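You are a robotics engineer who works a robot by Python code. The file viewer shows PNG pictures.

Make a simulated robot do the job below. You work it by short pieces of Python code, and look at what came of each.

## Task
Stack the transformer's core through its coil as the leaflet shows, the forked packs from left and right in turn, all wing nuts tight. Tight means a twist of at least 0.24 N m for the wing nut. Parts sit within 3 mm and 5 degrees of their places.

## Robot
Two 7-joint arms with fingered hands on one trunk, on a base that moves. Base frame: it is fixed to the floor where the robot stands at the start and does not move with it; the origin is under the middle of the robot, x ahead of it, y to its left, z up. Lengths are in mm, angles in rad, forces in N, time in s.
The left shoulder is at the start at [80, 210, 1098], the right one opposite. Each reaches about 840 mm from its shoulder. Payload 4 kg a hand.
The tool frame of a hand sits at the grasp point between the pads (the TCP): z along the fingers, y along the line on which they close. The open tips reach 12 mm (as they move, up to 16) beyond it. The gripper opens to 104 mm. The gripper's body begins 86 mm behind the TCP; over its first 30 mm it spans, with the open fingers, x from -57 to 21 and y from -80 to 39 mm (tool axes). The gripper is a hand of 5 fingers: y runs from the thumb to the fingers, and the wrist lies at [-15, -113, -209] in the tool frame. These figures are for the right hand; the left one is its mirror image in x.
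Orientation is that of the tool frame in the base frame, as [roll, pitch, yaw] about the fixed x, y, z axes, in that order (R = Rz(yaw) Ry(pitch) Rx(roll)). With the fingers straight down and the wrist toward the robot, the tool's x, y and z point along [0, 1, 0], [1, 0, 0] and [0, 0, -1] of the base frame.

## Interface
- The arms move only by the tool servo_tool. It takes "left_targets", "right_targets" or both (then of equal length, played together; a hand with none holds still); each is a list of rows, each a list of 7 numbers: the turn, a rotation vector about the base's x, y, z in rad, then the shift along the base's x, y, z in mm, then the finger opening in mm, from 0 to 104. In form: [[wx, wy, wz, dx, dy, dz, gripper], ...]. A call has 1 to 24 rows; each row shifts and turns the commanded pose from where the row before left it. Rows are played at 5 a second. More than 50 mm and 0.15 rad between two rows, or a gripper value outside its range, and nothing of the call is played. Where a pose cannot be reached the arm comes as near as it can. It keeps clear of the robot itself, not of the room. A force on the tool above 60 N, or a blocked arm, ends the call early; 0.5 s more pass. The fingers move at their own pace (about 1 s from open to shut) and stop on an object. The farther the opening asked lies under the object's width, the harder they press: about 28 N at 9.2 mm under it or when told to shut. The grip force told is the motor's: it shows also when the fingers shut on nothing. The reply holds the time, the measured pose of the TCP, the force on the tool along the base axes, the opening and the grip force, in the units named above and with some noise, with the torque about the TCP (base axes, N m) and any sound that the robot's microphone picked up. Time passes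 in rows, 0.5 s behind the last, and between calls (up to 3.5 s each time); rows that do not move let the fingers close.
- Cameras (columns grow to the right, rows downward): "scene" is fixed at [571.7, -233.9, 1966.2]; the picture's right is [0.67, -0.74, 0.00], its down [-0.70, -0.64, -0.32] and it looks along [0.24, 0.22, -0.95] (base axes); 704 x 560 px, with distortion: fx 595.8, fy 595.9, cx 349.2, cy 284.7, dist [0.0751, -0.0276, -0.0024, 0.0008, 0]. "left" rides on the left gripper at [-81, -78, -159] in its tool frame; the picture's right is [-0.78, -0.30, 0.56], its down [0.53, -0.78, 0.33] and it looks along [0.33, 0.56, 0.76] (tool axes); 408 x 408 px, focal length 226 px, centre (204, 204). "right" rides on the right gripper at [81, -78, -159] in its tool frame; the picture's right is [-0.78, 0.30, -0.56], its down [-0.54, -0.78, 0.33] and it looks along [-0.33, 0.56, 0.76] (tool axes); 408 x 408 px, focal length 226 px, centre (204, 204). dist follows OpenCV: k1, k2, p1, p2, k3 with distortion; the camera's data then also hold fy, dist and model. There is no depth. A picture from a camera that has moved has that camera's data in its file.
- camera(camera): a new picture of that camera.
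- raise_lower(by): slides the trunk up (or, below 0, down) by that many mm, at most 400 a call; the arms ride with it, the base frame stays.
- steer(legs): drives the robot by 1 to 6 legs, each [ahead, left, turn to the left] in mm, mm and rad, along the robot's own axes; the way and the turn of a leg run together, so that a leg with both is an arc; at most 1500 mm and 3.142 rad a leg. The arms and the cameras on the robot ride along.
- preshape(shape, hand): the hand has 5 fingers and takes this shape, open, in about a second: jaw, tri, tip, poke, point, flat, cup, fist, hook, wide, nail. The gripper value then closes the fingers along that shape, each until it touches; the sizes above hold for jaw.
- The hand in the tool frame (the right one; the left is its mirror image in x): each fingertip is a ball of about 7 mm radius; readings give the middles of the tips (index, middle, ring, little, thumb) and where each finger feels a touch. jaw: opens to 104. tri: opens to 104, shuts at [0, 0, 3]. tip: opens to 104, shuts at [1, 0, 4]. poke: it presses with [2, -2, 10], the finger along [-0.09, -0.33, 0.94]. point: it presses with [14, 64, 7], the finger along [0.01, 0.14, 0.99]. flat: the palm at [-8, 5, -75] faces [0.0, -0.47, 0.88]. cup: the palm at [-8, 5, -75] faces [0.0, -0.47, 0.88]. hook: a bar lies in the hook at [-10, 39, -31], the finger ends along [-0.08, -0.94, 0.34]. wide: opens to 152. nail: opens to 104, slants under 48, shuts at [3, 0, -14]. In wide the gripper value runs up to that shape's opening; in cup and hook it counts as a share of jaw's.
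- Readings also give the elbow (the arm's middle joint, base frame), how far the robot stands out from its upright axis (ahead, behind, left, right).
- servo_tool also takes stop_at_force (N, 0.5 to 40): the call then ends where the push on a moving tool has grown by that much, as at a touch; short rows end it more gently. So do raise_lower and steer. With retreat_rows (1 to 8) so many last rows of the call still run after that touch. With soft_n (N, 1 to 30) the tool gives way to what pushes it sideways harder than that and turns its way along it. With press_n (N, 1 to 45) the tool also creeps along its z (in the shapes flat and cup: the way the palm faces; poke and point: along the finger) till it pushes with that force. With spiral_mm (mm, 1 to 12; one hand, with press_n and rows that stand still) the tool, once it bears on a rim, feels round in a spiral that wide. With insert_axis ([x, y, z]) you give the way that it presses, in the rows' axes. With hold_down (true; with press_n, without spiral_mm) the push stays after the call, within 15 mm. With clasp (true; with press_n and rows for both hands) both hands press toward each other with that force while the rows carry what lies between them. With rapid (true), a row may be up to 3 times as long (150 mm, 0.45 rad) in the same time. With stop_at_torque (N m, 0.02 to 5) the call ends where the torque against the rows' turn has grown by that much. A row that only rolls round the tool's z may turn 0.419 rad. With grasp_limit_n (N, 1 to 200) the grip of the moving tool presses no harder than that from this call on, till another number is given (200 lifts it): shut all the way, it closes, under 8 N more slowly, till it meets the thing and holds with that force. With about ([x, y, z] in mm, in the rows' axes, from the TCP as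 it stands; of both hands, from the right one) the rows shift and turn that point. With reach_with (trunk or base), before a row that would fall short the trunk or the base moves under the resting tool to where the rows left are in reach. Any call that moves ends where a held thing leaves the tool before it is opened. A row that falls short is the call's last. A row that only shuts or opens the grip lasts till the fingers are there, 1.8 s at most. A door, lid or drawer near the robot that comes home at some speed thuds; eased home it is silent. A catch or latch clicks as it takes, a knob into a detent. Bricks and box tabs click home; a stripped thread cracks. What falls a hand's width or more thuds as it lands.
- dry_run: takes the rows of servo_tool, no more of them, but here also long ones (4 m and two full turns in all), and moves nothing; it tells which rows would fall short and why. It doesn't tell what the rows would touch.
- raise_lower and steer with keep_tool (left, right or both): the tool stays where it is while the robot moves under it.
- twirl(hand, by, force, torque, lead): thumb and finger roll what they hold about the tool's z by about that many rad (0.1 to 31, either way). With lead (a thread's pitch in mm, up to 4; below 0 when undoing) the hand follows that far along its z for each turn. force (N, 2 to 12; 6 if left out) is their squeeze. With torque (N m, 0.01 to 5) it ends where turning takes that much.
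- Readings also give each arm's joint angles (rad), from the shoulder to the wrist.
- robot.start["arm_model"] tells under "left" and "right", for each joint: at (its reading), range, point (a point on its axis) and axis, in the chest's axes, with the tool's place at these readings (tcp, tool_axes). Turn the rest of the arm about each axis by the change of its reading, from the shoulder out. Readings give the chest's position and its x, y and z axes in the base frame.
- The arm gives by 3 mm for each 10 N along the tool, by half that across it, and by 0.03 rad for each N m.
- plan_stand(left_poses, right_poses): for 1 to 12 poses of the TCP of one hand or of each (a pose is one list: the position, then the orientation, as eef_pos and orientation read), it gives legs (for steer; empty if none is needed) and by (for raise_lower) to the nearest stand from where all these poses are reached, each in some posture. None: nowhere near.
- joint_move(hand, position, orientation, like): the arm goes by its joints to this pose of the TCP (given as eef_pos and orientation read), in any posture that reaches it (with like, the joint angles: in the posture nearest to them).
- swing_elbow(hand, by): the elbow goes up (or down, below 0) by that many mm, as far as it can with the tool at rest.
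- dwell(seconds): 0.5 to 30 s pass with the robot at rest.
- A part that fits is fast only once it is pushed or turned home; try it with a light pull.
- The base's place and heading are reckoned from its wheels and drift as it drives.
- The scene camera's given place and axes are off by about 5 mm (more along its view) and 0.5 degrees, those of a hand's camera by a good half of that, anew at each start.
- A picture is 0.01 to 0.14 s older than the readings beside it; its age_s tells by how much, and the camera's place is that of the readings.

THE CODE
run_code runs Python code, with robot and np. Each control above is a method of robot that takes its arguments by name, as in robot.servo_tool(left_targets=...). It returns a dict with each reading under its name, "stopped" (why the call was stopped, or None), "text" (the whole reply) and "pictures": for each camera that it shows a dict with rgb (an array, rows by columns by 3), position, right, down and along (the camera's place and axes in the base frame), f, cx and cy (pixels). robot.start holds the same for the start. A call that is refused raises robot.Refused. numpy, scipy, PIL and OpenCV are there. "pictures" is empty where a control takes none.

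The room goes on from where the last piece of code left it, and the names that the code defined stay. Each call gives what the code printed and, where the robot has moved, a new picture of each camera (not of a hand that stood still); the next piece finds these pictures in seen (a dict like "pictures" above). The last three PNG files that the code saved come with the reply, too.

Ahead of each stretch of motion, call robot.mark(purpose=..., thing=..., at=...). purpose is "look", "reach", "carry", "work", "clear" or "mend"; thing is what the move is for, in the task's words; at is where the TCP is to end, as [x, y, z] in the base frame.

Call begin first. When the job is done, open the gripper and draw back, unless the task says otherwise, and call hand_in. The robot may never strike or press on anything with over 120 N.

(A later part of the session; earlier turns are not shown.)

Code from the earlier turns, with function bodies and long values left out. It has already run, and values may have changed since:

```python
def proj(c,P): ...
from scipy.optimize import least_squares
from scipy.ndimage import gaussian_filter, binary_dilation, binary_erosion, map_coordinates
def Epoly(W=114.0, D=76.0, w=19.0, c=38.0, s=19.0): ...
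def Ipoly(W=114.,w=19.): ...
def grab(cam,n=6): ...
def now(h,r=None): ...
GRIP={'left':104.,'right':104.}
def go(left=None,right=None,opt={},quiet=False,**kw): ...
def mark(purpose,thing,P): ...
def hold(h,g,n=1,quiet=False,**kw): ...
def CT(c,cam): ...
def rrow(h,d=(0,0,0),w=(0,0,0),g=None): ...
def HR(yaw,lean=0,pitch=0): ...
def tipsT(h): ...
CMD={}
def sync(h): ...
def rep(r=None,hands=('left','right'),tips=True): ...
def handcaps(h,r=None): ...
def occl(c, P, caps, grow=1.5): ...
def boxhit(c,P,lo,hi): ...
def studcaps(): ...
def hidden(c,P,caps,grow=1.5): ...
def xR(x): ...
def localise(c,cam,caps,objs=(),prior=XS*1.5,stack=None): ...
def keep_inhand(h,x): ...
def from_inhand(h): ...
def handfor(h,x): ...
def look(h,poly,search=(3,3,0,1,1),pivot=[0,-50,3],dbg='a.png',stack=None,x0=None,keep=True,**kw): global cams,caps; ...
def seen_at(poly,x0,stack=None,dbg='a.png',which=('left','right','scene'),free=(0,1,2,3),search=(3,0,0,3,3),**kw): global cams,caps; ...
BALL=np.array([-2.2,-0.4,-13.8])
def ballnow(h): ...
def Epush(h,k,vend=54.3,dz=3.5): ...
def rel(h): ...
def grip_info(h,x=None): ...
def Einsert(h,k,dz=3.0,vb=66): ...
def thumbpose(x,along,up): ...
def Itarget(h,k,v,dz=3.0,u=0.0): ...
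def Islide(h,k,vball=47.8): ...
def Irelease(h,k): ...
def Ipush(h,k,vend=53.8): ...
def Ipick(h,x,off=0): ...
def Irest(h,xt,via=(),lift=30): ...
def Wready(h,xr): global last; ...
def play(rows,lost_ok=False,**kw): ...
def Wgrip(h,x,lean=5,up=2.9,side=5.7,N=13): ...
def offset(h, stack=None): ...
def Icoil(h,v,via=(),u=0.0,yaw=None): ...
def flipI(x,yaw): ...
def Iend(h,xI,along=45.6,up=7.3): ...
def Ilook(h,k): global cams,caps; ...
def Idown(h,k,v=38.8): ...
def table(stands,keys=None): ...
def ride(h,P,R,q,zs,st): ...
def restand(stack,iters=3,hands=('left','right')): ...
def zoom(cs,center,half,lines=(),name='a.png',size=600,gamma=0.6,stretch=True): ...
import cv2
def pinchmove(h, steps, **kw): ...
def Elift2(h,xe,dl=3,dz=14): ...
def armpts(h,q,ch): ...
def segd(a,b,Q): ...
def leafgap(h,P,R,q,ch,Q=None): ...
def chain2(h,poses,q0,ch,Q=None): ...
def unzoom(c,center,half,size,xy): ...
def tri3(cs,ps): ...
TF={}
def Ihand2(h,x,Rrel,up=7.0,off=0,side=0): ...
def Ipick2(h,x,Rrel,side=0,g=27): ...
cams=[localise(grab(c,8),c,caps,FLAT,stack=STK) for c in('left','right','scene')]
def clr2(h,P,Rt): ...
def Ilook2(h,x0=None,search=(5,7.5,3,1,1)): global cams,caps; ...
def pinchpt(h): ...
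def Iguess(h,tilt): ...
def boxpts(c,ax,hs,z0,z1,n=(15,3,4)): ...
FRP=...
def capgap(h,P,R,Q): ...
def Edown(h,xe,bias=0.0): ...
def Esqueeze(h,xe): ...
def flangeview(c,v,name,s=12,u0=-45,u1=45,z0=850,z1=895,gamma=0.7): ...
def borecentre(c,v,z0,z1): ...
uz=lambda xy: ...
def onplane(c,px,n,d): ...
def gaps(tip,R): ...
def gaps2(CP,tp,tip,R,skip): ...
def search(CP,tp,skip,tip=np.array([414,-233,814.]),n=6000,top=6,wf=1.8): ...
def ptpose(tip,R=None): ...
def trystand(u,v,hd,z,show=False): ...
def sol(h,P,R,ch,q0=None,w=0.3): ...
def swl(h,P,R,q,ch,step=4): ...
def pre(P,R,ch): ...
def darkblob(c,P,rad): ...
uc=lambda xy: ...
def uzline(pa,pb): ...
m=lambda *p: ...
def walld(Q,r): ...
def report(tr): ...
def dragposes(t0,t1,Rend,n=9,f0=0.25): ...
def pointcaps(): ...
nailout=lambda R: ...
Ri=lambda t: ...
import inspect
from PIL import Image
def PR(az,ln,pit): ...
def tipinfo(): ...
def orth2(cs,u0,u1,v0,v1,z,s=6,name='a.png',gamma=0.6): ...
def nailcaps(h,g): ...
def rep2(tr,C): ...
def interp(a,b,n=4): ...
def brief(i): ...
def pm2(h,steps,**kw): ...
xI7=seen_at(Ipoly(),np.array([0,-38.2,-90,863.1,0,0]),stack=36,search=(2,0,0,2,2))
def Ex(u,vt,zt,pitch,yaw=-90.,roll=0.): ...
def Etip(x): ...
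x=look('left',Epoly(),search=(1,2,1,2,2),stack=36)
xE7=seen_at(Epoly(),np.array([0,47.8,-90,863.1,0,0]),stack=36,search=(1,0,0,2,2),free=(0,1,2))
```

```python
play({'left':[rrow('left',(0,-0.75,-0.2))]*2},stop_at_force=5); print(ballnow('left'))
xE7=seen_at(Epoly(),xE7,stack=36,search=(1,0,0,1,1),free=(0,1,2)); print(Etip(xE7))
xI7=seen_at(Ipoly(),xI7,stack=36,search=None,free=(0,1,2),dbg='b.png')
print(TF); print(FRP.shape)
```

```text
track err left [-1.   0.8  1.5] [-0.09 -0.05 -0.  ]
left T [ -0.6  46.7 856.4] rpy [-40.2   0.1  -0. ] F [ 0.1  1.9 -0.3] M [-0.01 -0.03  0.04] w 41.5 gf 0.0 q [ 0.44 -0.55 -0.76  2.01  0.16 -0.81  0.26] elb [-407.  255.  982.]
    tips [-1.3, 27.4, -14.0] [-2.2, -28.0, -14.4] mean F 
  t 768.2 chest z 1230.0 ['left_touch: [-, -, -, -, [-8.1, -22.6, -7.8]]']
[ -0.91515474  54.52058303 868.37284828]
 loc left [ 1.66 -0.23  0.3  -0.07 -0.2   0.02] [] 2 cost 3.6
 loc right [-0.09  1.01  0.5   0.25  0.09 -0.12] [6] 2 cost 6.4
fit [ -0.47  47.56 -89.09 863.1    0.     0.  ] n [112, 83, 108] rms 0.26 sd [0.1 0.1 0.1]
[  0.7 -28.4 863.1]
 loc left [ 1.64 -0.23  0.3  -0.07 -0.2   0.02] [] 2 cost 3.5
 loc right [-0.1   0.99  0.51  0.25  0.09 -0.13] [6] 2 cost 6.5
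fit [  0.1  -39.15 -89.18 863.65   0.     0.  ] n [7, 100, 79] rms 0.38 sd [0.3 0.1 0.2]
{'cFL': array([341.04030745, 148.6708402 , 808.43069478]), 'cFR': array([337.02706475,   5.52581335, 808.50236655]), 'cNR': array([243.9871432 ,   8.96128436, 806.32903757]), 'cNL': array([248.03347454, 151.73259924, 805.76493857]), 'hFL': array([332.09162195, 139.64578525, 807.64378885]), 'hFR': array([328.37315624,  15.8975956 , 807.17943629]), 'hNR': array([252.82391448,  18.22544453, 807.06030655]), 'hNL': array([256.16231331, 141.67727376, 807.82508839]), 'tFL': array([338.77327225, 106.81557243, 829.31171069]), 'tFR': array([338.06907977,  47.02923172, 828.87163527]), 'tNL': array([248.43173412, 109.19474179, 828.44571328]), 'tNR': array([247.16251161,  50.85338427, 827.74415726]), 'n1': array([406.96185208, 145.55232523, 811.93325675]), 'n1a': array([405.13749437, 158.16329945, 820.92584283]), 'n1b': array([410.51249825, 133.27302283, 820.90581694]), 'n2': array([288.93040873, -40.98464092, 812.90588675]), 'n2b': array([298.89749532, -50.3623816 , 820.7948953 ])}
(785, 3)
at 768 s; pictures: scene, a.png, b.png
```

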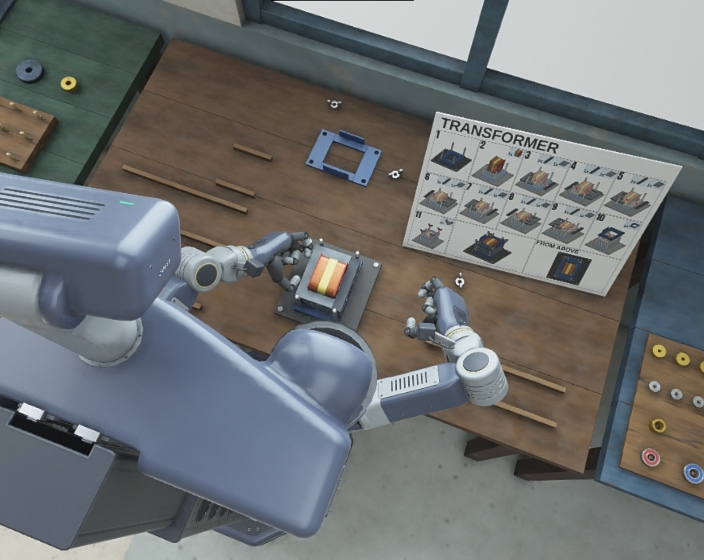

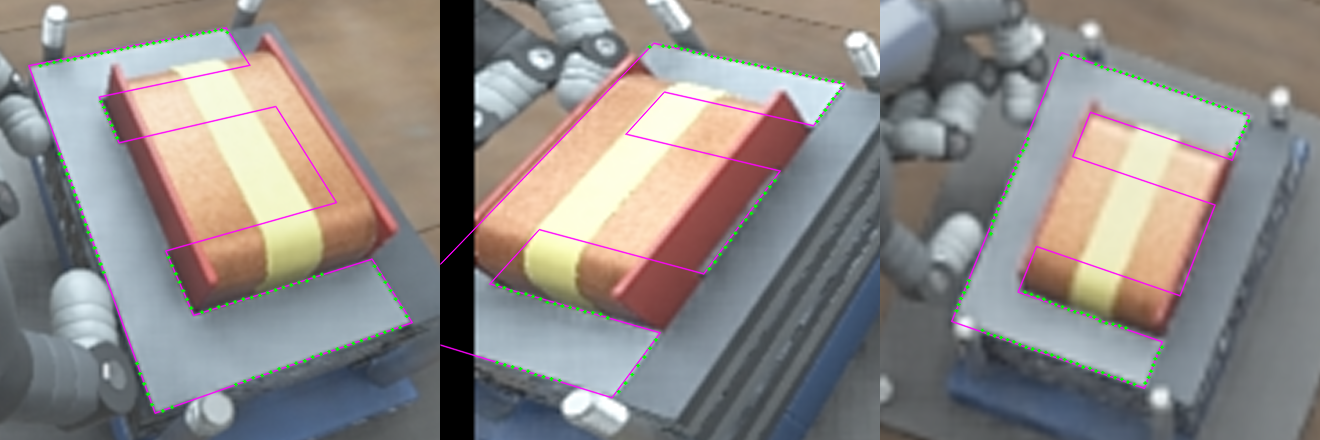

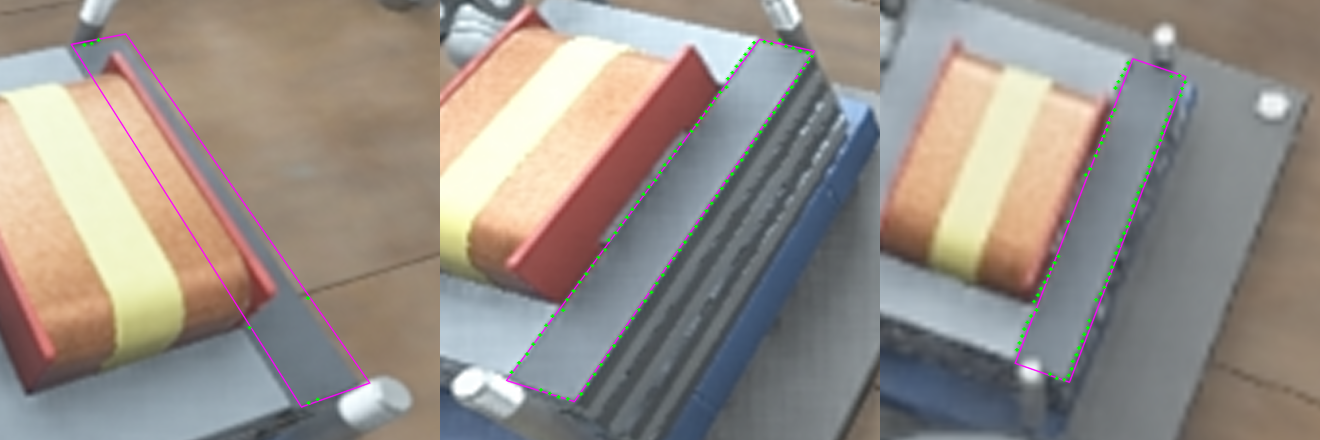

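```python
STK=42
import types
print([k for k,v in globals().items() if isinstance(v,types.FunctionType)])
for i in range(0,16): brief(i)
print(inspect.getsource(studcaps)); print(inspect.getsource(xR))
```

```text
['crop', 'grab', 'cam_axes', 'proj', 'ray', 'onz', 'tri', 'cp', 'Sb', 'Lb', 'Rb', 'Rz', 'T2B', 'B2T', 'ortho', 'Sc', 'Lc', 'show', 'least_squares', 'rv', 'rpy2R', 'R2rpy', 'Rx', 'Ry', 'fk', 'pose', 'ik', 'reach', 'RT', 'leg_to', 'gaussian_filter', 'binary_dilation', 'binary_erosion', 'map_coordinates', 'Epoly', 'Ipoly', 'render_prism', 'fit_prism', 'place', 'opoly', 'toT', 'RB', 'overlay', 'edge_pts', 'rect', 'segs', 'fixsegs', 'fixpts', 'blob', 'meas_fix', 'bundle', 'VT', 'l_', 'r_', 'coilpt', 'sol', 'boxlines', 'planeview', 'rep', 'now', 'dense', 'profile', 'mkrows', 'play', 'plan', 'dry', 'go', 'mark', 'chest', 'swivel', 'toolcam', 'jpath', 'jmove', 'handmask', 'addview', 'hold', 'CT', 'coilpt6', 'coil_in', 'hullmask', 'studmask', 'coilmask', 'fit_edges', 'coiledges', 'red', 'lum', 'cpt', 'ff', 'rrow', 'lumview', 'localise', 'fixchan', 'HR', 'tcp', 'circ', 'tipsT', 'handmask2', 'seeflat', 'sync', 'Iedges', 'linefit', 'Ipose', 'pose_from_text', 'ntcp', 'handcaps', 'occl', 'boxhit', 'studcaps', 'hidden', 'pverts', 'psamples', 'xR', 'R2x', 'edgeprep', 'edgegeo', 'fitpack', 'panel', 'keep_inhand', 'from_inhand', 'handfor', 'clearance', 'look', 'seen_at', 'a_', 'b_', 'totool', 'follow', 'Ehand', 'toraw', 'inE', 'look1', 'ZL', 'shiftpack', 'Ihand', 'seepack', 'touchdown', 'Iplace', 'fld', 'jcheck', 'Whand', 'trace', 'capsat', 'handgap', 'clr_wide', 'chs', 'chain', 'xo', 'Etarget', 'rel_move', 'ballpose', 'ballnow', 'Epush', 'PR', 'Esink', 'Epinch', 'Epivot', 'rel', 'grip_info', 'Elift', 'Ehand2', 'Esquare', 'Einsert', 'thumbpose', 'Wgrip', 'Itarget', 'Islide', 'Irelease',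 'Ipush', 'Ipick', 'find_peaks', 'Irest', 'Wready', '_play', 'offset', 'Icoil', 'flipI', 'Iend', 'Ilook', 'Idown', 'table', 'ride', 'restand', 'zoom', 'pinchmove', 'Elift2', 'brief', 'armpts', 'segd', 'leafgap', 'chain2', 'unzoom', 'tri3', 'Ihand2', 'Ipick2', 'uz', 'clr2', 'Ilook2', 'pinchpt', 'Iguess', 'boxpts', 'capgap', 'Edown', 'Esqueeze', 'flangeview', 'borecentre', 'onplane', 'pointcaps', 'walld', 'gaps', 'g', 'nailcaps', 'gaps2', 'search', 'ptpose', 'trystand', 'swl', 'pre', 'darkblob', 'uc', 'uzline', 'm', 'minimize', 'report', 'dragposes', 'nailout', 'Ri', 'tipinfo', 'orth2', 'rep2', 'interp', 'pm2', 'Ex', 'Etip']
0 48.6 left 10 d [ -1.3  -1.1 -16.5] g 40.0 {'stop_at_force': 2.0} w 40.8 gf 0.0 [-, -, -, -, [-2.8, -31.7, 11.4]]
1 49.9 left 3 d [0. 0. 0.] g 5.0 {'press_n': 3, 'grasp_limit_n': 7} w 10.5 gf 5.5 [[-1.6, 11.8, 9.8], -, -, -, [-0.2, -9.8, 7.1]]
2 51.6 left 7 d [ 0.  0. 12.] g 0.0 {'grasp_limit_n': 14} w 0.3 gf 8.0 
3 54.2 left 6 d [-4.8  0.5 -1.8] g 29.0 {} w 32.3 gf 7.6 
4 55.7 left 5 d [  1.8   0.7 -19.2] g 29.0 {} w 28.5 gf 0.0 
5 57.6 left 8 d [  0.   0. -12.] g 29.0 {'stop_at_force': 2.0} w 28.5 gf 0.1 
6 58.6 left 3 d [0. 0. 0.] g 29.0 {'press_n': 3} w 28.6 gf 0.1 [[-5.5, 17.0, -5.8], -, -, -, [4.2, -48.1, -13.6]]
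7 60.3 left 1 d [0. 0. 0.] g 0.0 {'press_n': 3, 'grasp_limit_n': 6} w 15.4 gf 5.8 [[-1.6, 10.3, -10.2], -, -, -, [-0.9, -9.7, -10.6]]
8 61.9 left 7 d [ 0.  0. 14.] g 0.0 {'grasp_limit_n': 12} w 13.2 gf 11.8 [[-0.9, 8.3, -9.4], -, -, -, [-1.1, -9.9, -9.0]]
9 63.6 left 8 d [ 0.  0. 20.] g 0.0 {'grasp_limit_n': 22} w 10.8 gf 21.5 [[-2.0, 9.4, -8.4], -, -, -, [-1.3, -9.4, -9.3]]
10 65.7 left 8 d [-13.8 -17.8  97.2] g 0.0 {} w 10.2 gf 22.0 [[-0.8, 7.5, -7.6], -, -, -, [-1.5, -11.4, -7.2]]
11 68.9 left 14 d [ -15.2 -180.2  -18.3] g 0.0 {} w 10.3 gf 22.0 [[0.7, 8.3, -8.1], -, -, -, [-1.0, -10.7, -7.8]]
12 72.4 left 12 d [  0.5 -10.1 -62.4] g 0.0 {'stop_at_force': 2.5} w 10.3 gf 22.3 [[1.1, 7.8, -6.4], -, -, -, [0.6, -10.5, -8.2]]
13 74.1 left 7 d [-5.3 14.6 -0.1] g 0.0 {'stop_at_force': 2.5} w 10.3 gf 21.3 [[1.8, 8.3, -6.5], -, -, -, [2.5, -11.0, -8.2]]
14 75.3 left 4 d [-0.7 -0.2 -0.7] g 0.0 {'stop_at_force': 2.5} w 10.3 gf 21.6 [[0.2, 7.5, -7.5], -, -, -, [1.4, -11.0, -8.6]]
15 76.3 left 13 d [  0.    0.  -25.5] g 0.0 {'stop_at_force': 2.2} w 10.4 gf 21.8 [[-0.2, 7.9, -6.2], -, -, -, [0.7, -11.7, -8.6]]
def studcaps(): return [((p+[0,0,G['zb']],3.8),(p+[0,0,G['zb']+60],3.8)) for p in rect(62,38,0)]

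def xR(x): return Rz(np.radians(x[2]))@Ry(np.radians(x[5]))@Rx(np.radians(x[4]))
at 768 s; pictures: none, as the robot has not moved
```

```python
cR=CT(grab('right',8),'right'); cL=CT(grab('left',8),'left'); cS=CT(grab('scene',10),'scene')
im=np.asarray(cS['rgb']); Image.fromarray(np.clip(im[165:300,395:675],0,255).astype(np.uint8)).resize((1680,810),Image.LANCZOS).save('a.png')
im=np.asarray(cR['rgb']); Image.fromarray(np.clip(im[60:200,190:408],0,255).astype(np.uint8)).resize((1308,840),Image.LANCZOS).save('b.png')
```

```text
at 768 s; pictures: a.png, b.png
```

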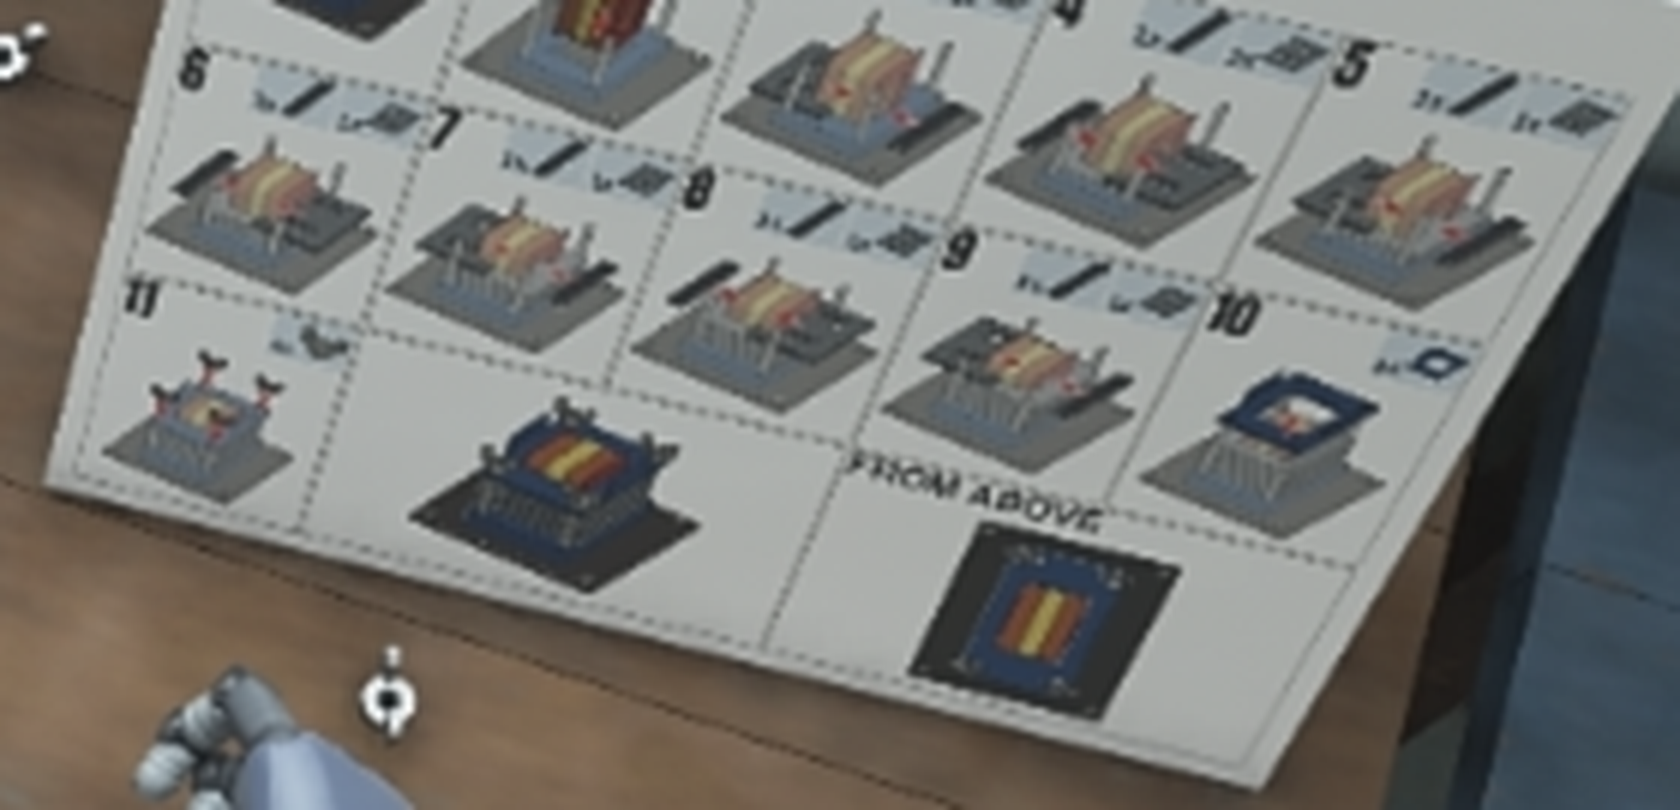

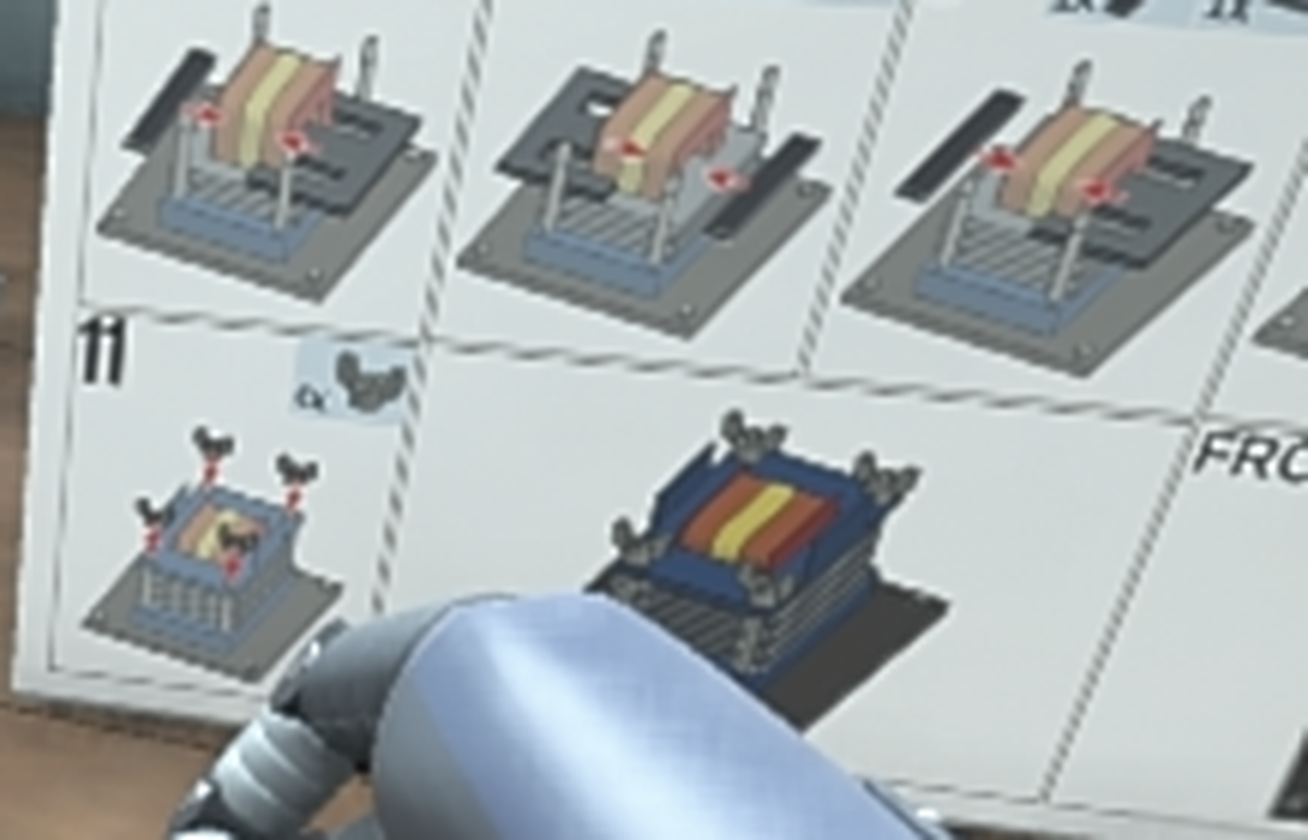

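```python
def segS(a,b,st=2.0,m=1.5):
    a,b=np.array(a,float),np.array(b,float); L=np.linalg.norm(b-a); d=(b-a)/L; t=np.linspace(m,L-m,max(2,int((L-2*m)/st)+1)); return np.c_[a+t[:,None]*d,np.tile(d,(len(t),1))]
def circS(c,r,n=20):
    a=np.linspace(0,2*np.pi,n,endpoint=False); return np.c_[c[0]+r*np.cos(a),c[1]+r*np.sin(a),np.full(n,c[2]),-np.sin(a),np.cos(a),np.zeros(n)]
FG=dict(L=71.6,W=47.1,t=6.,wu=38.,wv=28.5,r=5.,tl=29.5,tt=3.,th=27.4)
def framemodel(g=FG):
    L,W,t,wu,wv,r,tl,tt,th=[g[k] for k in('L','W','t','wu','wv','r','tl','tt','th')]; S=[]
    for s in(1,-1):
        for z in(0,t): S+=[segS((s*L,-47,z),(s*L,47,z))]
        S+=[segS((-71,s*W,0),(71,s*W,0)),segS((-71,s*W,t),(-31,s*W,t)),segS((31,s*W,t),(71,s*W,t))]
        for z in(0,t): S+=[segS((s*wu,-28,z),(s*wu,28,z)),segS((-37,s*wv,z),(37,s*wv,z))]
        S+=[segS((-29,s*W,th),(29,s*W,th)),segS((-29,s*(W-tt),th),(29,s*(W-tt),th))]
        for q in(1,-1): S+=[circS((s*62,q*38,t),r),segS((q*tl,s*W,7),(q*tl,s*W,27)),segS((q*tl,s*(W-tt),7),(q*tl,s*(W-tt),27))]
    e=0.25; B=[([wu+e,-W+e,e],[L-e,W-e,t-e]),([-L+e,-W+e,e],[-wu-e,W-e,t-e]),([-L+e,wv+e,e],[L-e,W-e,t-e]),([-L+e,-W+e,e],[L-e,-wv-e,t-e]),([-tl+e,W-tt+e,e],[tl-e,W-e,th-e]),([-tl+e,-W+e,e],[tl-e,-W+tt-e,th-e])]
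    return np.vstack(S),B
def xo3(x): return np.array([x[0],x[1],x[3]])
def cgrad(c,sig=0.5):
    im=np.log(np.asarray(c['rgb'],np.float32)+15)*100; return [np.gradient(gaussian_filter(im[...,k],sig))[::-1] for k in range(3)]
def mgeo(c,x,S):
    R=xR(x); P=S[:,:3]@R.T+xo3(x); p=proj(c,P); d=proj(c,P+0.5*S[:,3:]@R.T)-p; d/=np.linalg.norm(d,axis=1)[:,None]+1e-9; return P,p,np.c_[-d[:,1],d[:,0]]
def mvis(c,x,S,B,caps,world=True):
    P,p,n=mgeo(c,x,S); H,W=c['rgb'].shape[:2]; v=(p[:,0]>5)&(p[:,0]<W-6)&(p[:,1]>5)&(p[:,1]<H-6)&((P-c['position'])@c['along']>30)
    co={'position':xR(x).T@(c['position']-xo3(x))}
    for lo,hi in B: v&=~boxhit(co,S[:,:3],lo,hi)
    v&=~(hidden(c,P,caps) if world else occl(c,P,caps)); return v
def fitmodel(cams,model,x0,caps,free=range(6),prior=(4,4,4,3,4,4),rngs=(3,2,1.2,1.0),dbg='a.png',size=520,gfree=(),g0=None,world=True,thr=5):
    x=np.array(x0,float); xin=x.copy(); free=list(free); prior=np.array(prior,float); GR=[cgrad(c) for c in cams]; g=dict(g0) if g0 else None
    mod=lambda g:model(g) if g else model()
    for rng in rngs:
        S,B=mod(g); ob=[]
        for c,gr in zip(cams,GR):
            v=np.where(mvis(c,x,S,B,caps,world))[0]
            if len(v)<3: continue
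            P,p,n=mgeo(c,x,S[v]); ss=np.arange(-rng,rng+.01,0.1); q=p[:,None]+ss[None,:,None]*n[:,None]
            gg=np.sqrt(sum((map_coordinates(gx,[q[...,1],q[...,0]],order=3)*n[:,0,None]+map_coordinates(gy,[q[...,1],q[...,0]],order=3)*n[:,1,None])**2 for gx,gy in gr)/3)
            i=gg.argmax(1); gm=gg.max(1); ok=(i>0)&(i<len(ss)-1)&(gm>thr); ob.append((c,v[ok],(p+ss[i][:,None]*n)[ok],np.minimum(gm[ok]/14,1)))
        def res(y):
            z=x.copy(); z[free]=y[:len(free)]; S_=mod({**g,**dict(zip(gfree,y[len(free):]))})[0] if gfree else S; r=[]
            for c,v,m_,w in ob:
                if len(v): P,p,n=mgeo(c,z,S_[v]); r.append(w*((m_-p)*n).sum(1))
            return np.concatenate(r+[0.7*(y[:len(free)]-xin[free])/prior[free]]+([0.7*(y[len(free):]-[g0[k] for k in gfree])] if gfree else []))
        s=least_squares(res,np.r_[x[free],[g[k] for k in gfree]],loss='cauchy',f_scale=0.35); x[free]=s.x[:len(free)]
        if gfree: g.update(zip(gfree,s.x[len(free):]))
    print('fit',x.round(2),'n',[len(o[1]) for o in ob],'rms',round(float(np.sqrt(np.mean(s.fun**2))),2),'sd',(0.6*np.sqrt(np.diag(np.linalg.inv(s.jac.T@s.jac)))).round(1),{k:round(g[k],2) for k in gfree})
    if dbg:
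        S,B=mod(g); ims=[]
        for c in cams:
            v=mvis(c,x,S,B,caps,world); p=mgeo(c,x,S)[1]; H,W=c['rgb'].shape[:2]; pc=np.clip(p,0,[W,H]); ce=(pc.min(0)+pc.max(0))/2; hw=(pc.max(0)-pc.min(0)).max()/2+8; sc=size/(2*hw)
            M=np.array([[sc,0,size/2-sc*ce[0]],[0,sc,size/2-sc*ce[1]]]); im=cv2.warpAffine(np.asarray(c['rgb'],np.float32),M,(size,size),flags=cv2.INTER_CUBIC); im=(255*(np.clip(im,0,255)/255)**0.7).astype(np.uint8)
            for q in p[v]: cv2.circle(im,tuple(np.round((q*sc+M[:,2])*16).astype(int).tolist()),14,(255,0,0),-1,cv2.LINE_AA,4)
            ims.append(im)
        Image.fromarray(np.hstack(ims)).save(dbg)
    return (x,g) if gfree else x
caps=handcaps('left')+handcaps('right')+studcaps()
xF=fitmodel([cS,cL,cR],framemodel,[292.4,78.8,88.3,801.2,0,0],caps,free=(0,1,2),rngs=(1.5,1,1))
```

```text
fit [292.24  79.45  88.44 801.2    0.     0.  ] n [613, 417, 574] rms 0.41 sd [0.1 0.1 0.1] {}
at 768 s; pictures: a.png
```

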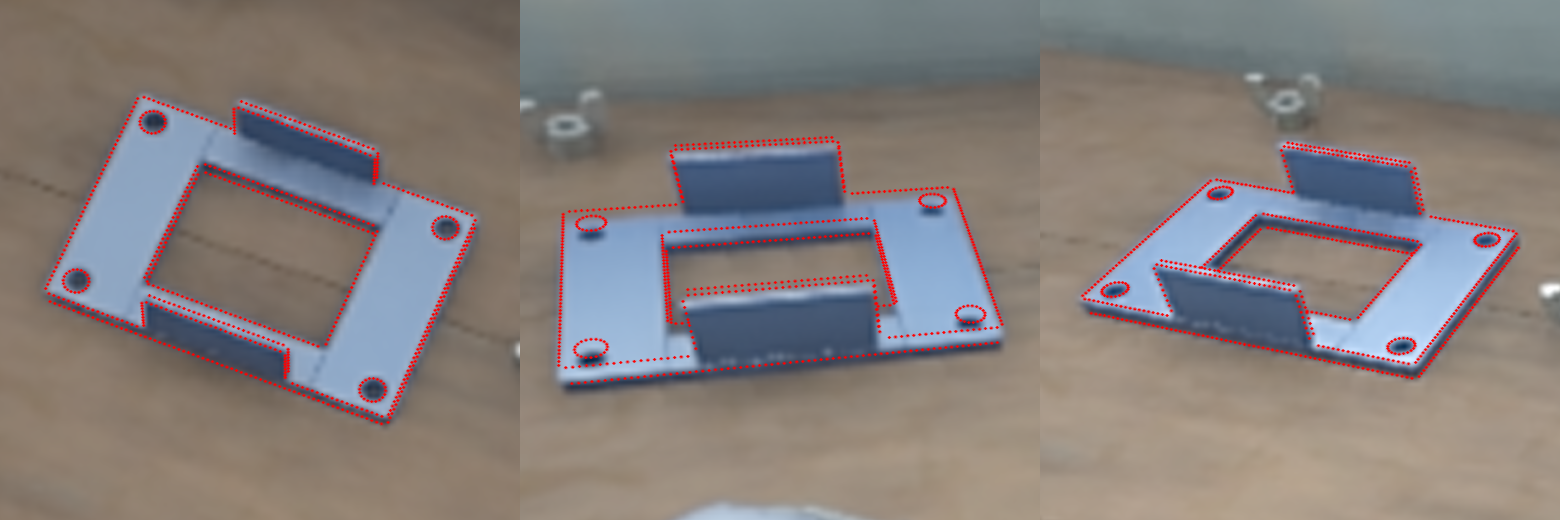

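```python
sync('left'); P0,R0=CMD['left']; RF=HR(xF[2]-90)
Pg=np.array([xF[0],xF[1],821.5])
mark('reach','top frame',Pg)
W=[(P0+[0,16,10],R0,45),(np.array([70,100,905.]),HR(0,-25),70),(Pg+[0,0,45],RF,104)]
go(left=W,vmax=36,wmax=0.13,rnd=25)
last=robot.preshape(shape='tri',hand='left'); GRIP['left']=104; rep(hands=['left']); print(last['left_fingertips'])
```

```text
track err left [ 0.1 -0.8 -3.6] [0.23 0.09 0.02]
left T [292.4  78.6 862.9] rpy [ 0.2  0.1 -1.5] F [ 0.8  0.  -0.1] M [-0.01 -0.04  0.01] w 97.5 gf 0.0 q [-0.04  0.91 -0.96  1.02  0.22 -1.19  0.86] elb [ -19.  323. 1035.]
    tips [0.3, 57.8, 2.0] [0.2, -59.0, 1.4] mean F 
  t 771.1 chest z 1230.2 []
left T [292.   78.5 862.6] rpy [ 0.3  0.1 -1.5] F [-0.1  0.   0. ] M [0.   0.01 0.03] w 93.7 gf 0.0 q [-0.04  0.91 -0.96  1.02  0.22 -1.19  0.86] elb [ -21.  323. 1034.]
    tips [-9.3, 59.2, 2.4] [0.2, -59.0, 1.4] mean F 
  t 772.0 chest z 1230.2 []
[[-9.3, 59.2, 2.4], [9.2, 55.2, 3.8], [25.1, -7.3, -55.9], [35.8, -8.3, -62.2], [0.2, -59.0, 1.4]]
at 772 s; pictures: scene, left
```

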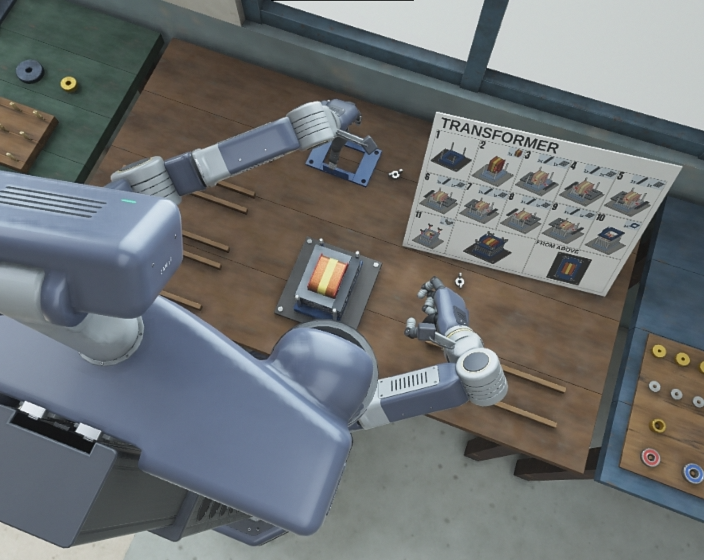

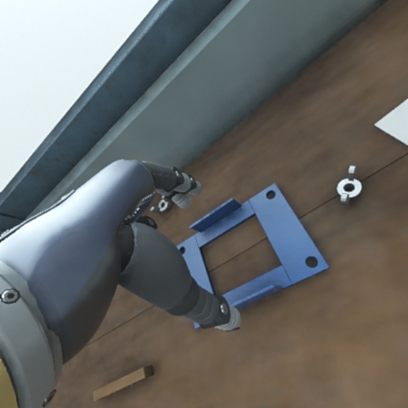

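```python
def tricaps(h):
    T=np.array(last[h+'_fingertips'],float); P,R=now(h); s=1 if h=='left' else -1; m=lambda p:np.array([s*p[0],p[1],p[2]],float)
    ch_=[[(T[4],8),(T[4]+m((0,-2,-25)),11),(m((0,-52,-60)),15),(m((-5,-35,-90)),21)],[(T[0],8),(T[0]+m((0,2,-25)),9),(m((-10,48,-50)),11),(m((-12,33,-75)),12)],[(T[1],8),(T[1]+m((0,2,-25)),9),(m((10,48,-50)),11),(m((10,33,-75)),12)]]
    cp_=[((R@a[0]+P,a[1]),(R@b[0]+P,b[1])) for c in ch_ for a,b in zip(c[:-1],c[1:])]
    return cp_+handcaps(h)[10:]
cL=CT(grab('left',8),'left'); caps=tricaps('left')
xF1,FG1=fitmodel([cL],framemodel,xF,caps,free=(0,1,2,3),rngs=(3,2,1.2,1,1),gfree=('wu','wv','r','tl','tt','th','W'),g0=FG,size=900)
```

```text
fit [291.33  79.01  88.6  801.22   0.     0.  ] n [538] rms 0.24 sd [0.1 0.1 0.1 0.3 0.1 0.1 0.1 0.2 0.1 0.2 0.1] {'wu': np.float64(38.54), 'wv': np.float64(29.39), 'r': np.float64(4.55), 'tl': np.float64(28.9), 'tt': np.float64(2.97), 'th': np.float64(27.76), 'W': np.float64(47.34)}
at 774 s; pictures: a.png
```

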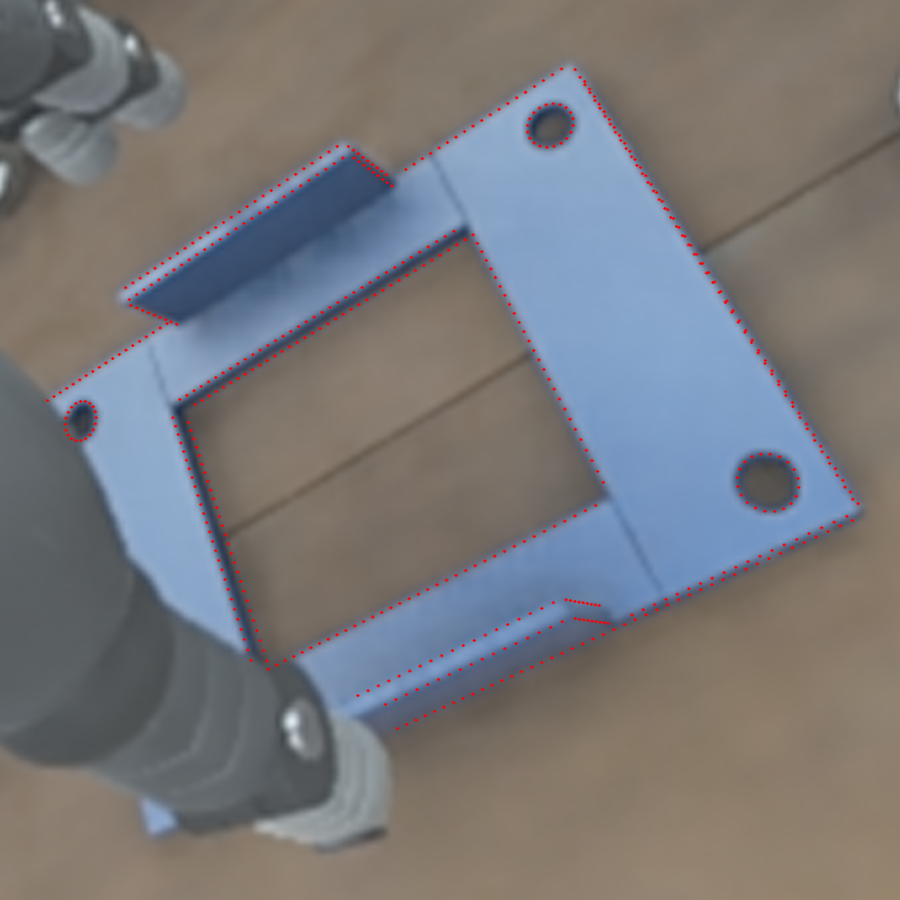

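```python
FG.update(wu=38.8,wv=29.4,r=4.65,tl=29.0,th=27.8,W=47.3); xF=xF1
sync('left'); RF=HR(xF[2]-90)
Pg=np.array([xF[0],xF[1],822.5])+RF@[0,1.0,0]
go(left=[(Pg+[0,0,22],RF,104)],vmax=12,quiet=True); print(last['left_fingertips'])
def inF(h,x): return ((tipsT(h)-xo3(x))@xR(x)).round(1)
cL=CT(grab('left',4),'left'); xF=fitmodel([cL],framemodel,xF,tricaps('left'),free=(0,1,2,3),rngs=(2,1.2,1)); print(inF('left',xF)[[0,1,4]])
```

```text
[[-9.3, 59.2, 2.4], [8.8, 59.0, 3.6], [25.1, -7.3, -55.9], [35.8, -8.3, -62.2], [0.2, -59.0, 1.4]]
fit [292.59  78.91  88.56 800.8    0.     0.  ] n [512] rms 0.24 sd [0.1 0.1 0.1 0.2] {}
[[ -9.9 -59.2  42.9]
 [  8.2 -59.   41.8]
 [ -0.2  59.   44.3]]
at 778 s; pictures: scene, left, a.png
```

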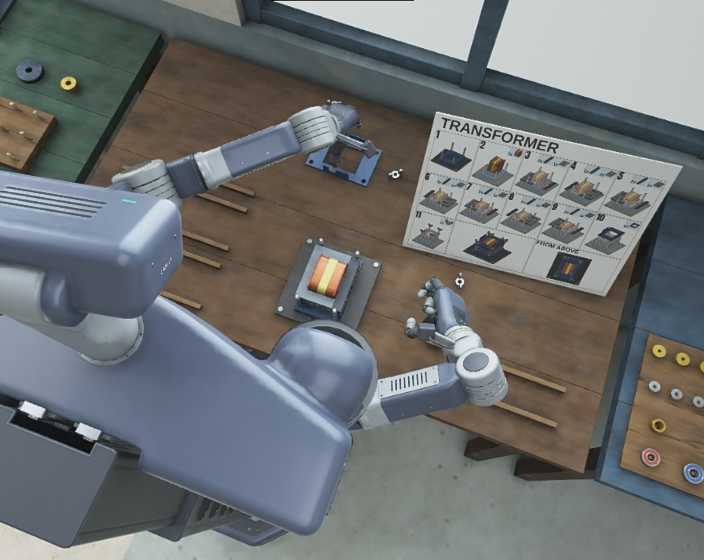

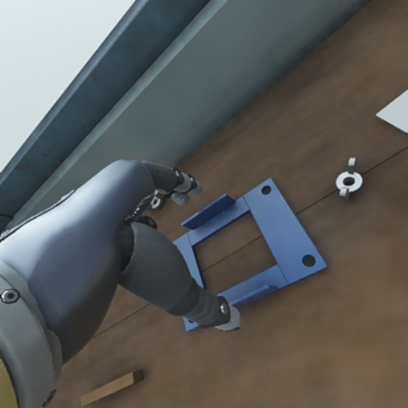

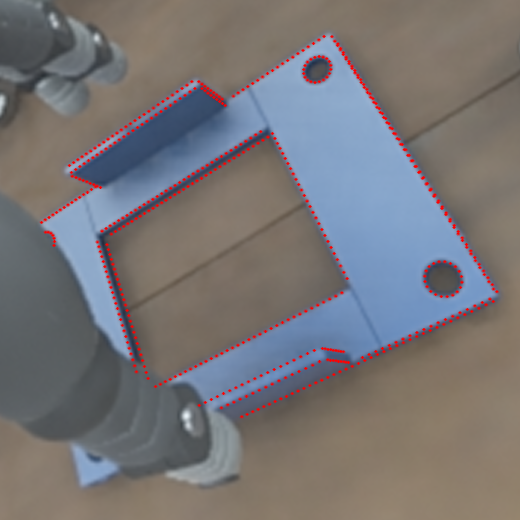

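```python
play({'left':[rrow('left',(0,0.1,-4.9))]*5},stop_at_force=3,quiet=True); print(last['stopped'],inF('left',xF)[[0,1,4]])
assert not last['stopped']
hold('left',78,n=3,grasp_limit_n=15)
def gripF(h,x):
    P,R=now(h); print('tips',inF(h,x)[[0,1,4]].tolist(),'touch',[None if t is None else ((P+R@np.array(t)-xo3(x))@xR(x)).round(1).tolist() for t in last[h+'_touch']])
cL=CT(grab('left',4),'left'); xF=fitmodel([cL],framemodel,xF,tricaps('left'),free=(0,1,2,3),rngs=(2,1.2,1)); gripF('left',xF); keep_inhand('left',xF)
```

```text
None [[ -8.3 -59.6  18.9]
 [  9.8 -59.5  17.6]
 [  1.6  58.6  19.8]]
  track err left [1.5 0.4 1.4] [-0.11  0.04 -0.09]
left T [294.3  80.2 822.5] rpy [-0.2  0.  -1.6] F [-1.3 -0.7  0.7] M [0.   0.09 0.02] w 90.8 gf 15.0 q [-0.06  0.87 -0.96  0.93  0.19 -1.08  0.88] elb [ -25.  318. 1026.]
    tips [-8.7, 52.7, 4.2] [0.3, -53.2, 3.4] mean F [-0.95 -0.04  0.42]
  t 783.0 chest z 1230.2 ['left_touch: [[-8.9, 48.2, -3.4], [9.0, 48.6, 3.4], -, -, [0.0, -47.0, -4.5]]']
fit [293.45  79.31  88.42 801.14   0.     0.  ] n [422] rms 0.27 sd [0.1 0.1 0.1 0.2] {}
tips [[-7.9, -53.5, 17.2], [9.7, -53.7, 17.1], [1.2, 52.4, 18.0]] touch [[-8.0, -49.0, 24.8], [9.8, -49.4, 17.9], None, None, [0.9, 46.2, 25.9]]
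at 783 s; pictures: scene, left, a.png
```

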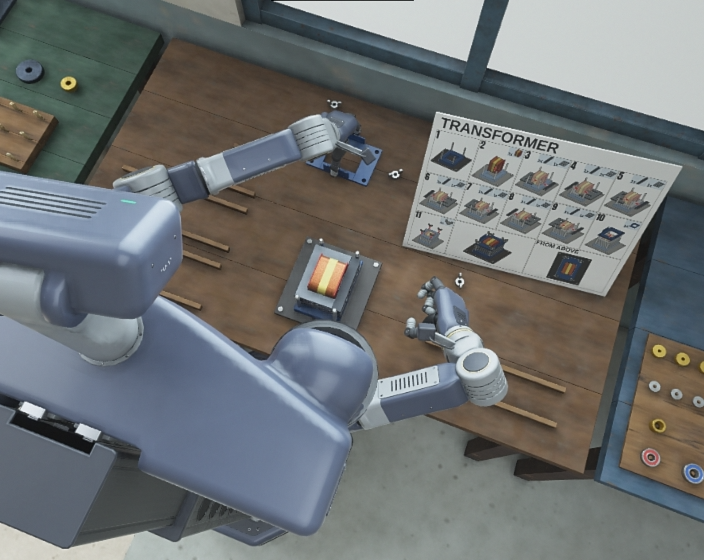

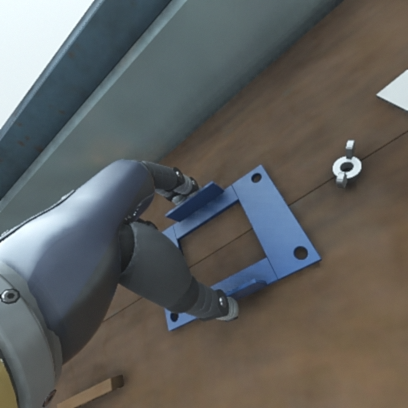

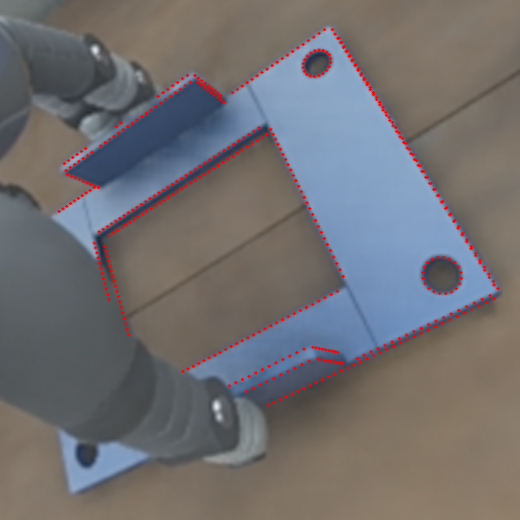

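```python
Pt,Rt_=handfor('left',np.array([0,0,0,869.1,0,0.])); print(Pt)
mark('carry','top frame',Pt)
play({'left':[rrow('left',(0,0,d)) for d in (3,5,7)]+[rrow('left')]*2},grasp_limit_n=18)
cL=CT(grab('left',6),'left'); xF=fitmodel([cL],framemodel,from_inhand('left'),tricaps('left'),rngs=(3,2,1.2,1)); print(from_inhand('left').round(2)); gripF('left',xF); keep_inhand('left',xF)
```

```text
[  0.87736156  -0.78863374 890.45920437]
  track err left [-0.2 -0.5  1. ] [-0.06 -0.05 -0.05]
left T [293.2  79.5 837.8] rpy [-0.2 -0.  -1.6] F [ 0.5  0.5 -5.5] M [0.04 0.01 0.01] w 89.3 gf 17.8 q [-0.05  0.87 -0.95  0.98  0.2  -1.13  0.87] elb [ -23.  320. 1025.]
    tips [-8.7, 52.7, 4.2] [0.2, -52.0, 2.7] mean F [-0.03  0.29 -4.62]
  t 784.1 chest z 1229.1 ['left_touch: [[-9.2, 47.7, -2.3], [8.7, 47.9, 2.8], -, -, [-0.4, -46.8, -4.1]]']
fit [294.4   79.03  88.56 816.63   0.44   0.87] n [425] rms 0.28 sd [0.2 0.1 0.1 0.4 0.3 0.2] {}
[292.46  78.63  88.42 816.44  -0.07   0.  ]
tips [[-8.7, -51.4, 17.3], [8.9, -51.6, 17.5], [0.5, 53.3, 18.0]] touch [[-9.3, -46.3, 23.7], [8.7, -46.6, 18.9], None, None, [-0.2, 48.2, 24.9]]
at 784 s; pictures: scene, left, a.png
```

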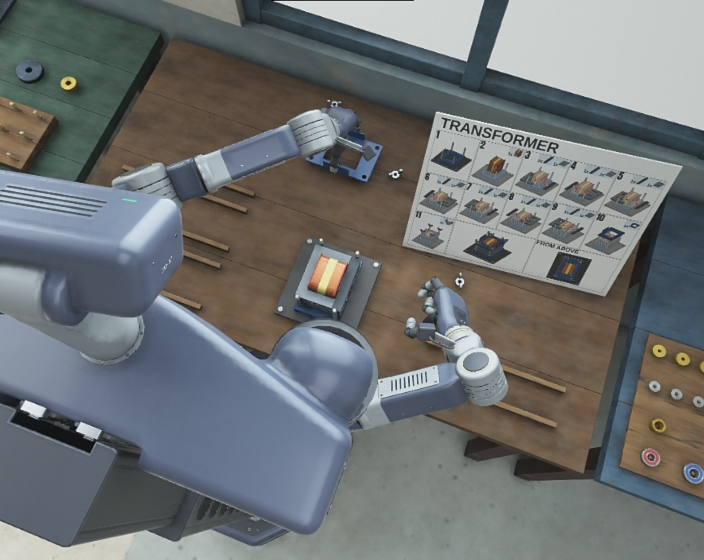

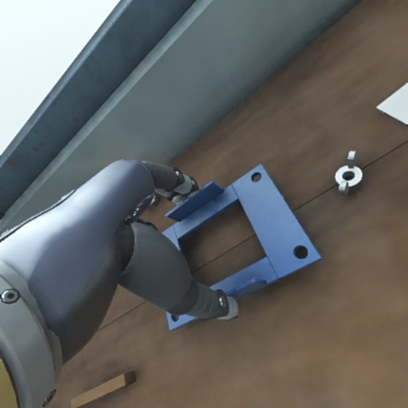

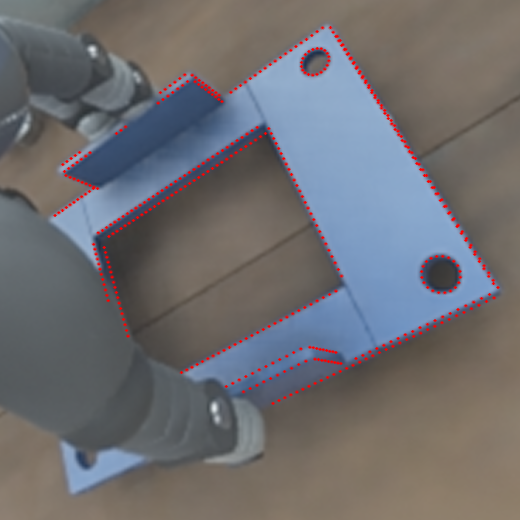

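```python
W=[handfor('left',np.array(x_,float))+(78,) for x_ in ([275,72,80,858,0,0],[170,42,45,905,0,0],[0,0,0,910,0,0],[0,0,0,895,0,0])]
go(left=W,vmax=24,wmax=0.1,rnd=22)
def lookF(x0=None,rngs=(3,2,1.2,1),which=('left','right','scene'),n=5,keep=True,**kw):
    global cams,caps
    caps=tricaps('left')+handcaps('right'); x0=from_inhand('left') if x0 is None else x0
    cams=[localise(grab(k,n),k,caps+studcaps()+[((xo3(x0)+[u,v,3],14),(xo3(x0)+[u,-v,3],14)) for u,v in((-60,35),(-45,35),(45,35),(60,35))],[],stack=STK) for k in which]
    x=fitmodel(cams,framemodel,x0,caps+studcaps(),rngs=rngs,**kw); print('  was',x0.round(2))
    if keep: keep_inhand('left',x)
    return x
xF=lookF(); gripF('left',xF)
```

```text
track err left [ 0.5  0.1 -1.5] [-0.07 -0.04  0.03]
left T [  0.6   1.5 914.7] rpy [  0.7  -0.5 -90.1] F [-0.6 -0.6 -5.4] M [ 0.   -0.02  0.  ] w 89.4 gf 18.2 q [ 0.25  0.73 -1.27  1.79  0.94 -1.31 -0.32] elb [ -65.  382. 1000.]
    tips [-9.3, 52.2, 3.8] [1.3, -52.0, 3.4] mean F 
  t 788.4 chest z 1229.9 ['left_touch: [[-9.0, 47.6, -1.7], [9.0, 48.7, 4.8], -, -, [0.6, -46.7, -4.1]]']
 loc left [ 0.23  0.43 -0.14  0.06 -0.06 -0.08] [4] 2 cost 1.9
 loc right [-0.08  0.91  0.3   0.2   0.17 -0.21] [7] 2 cost 6.4
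fit [  1.5    2.31  -0.55 893.99   0.44  -0.61] n [391, 221, 353] rms 0.38 sd [0.1 0.1 0.1 0.1 0.2 0.1] {}
  was [  0.51   0.12   0.03 893.54  -0.07  -0.04]
tips [[-9.6, -53.0, 17.8], [8.6, -53.6, 17.4], [0.3, 51.3, 16.4]] touch [[-9.3, -48.3, 23.2], [8.7, -49.4, 16.8], None, None, [-0.4, 46.1, 24.0]]
at 788 s; pictures: scene, left, a.png
```

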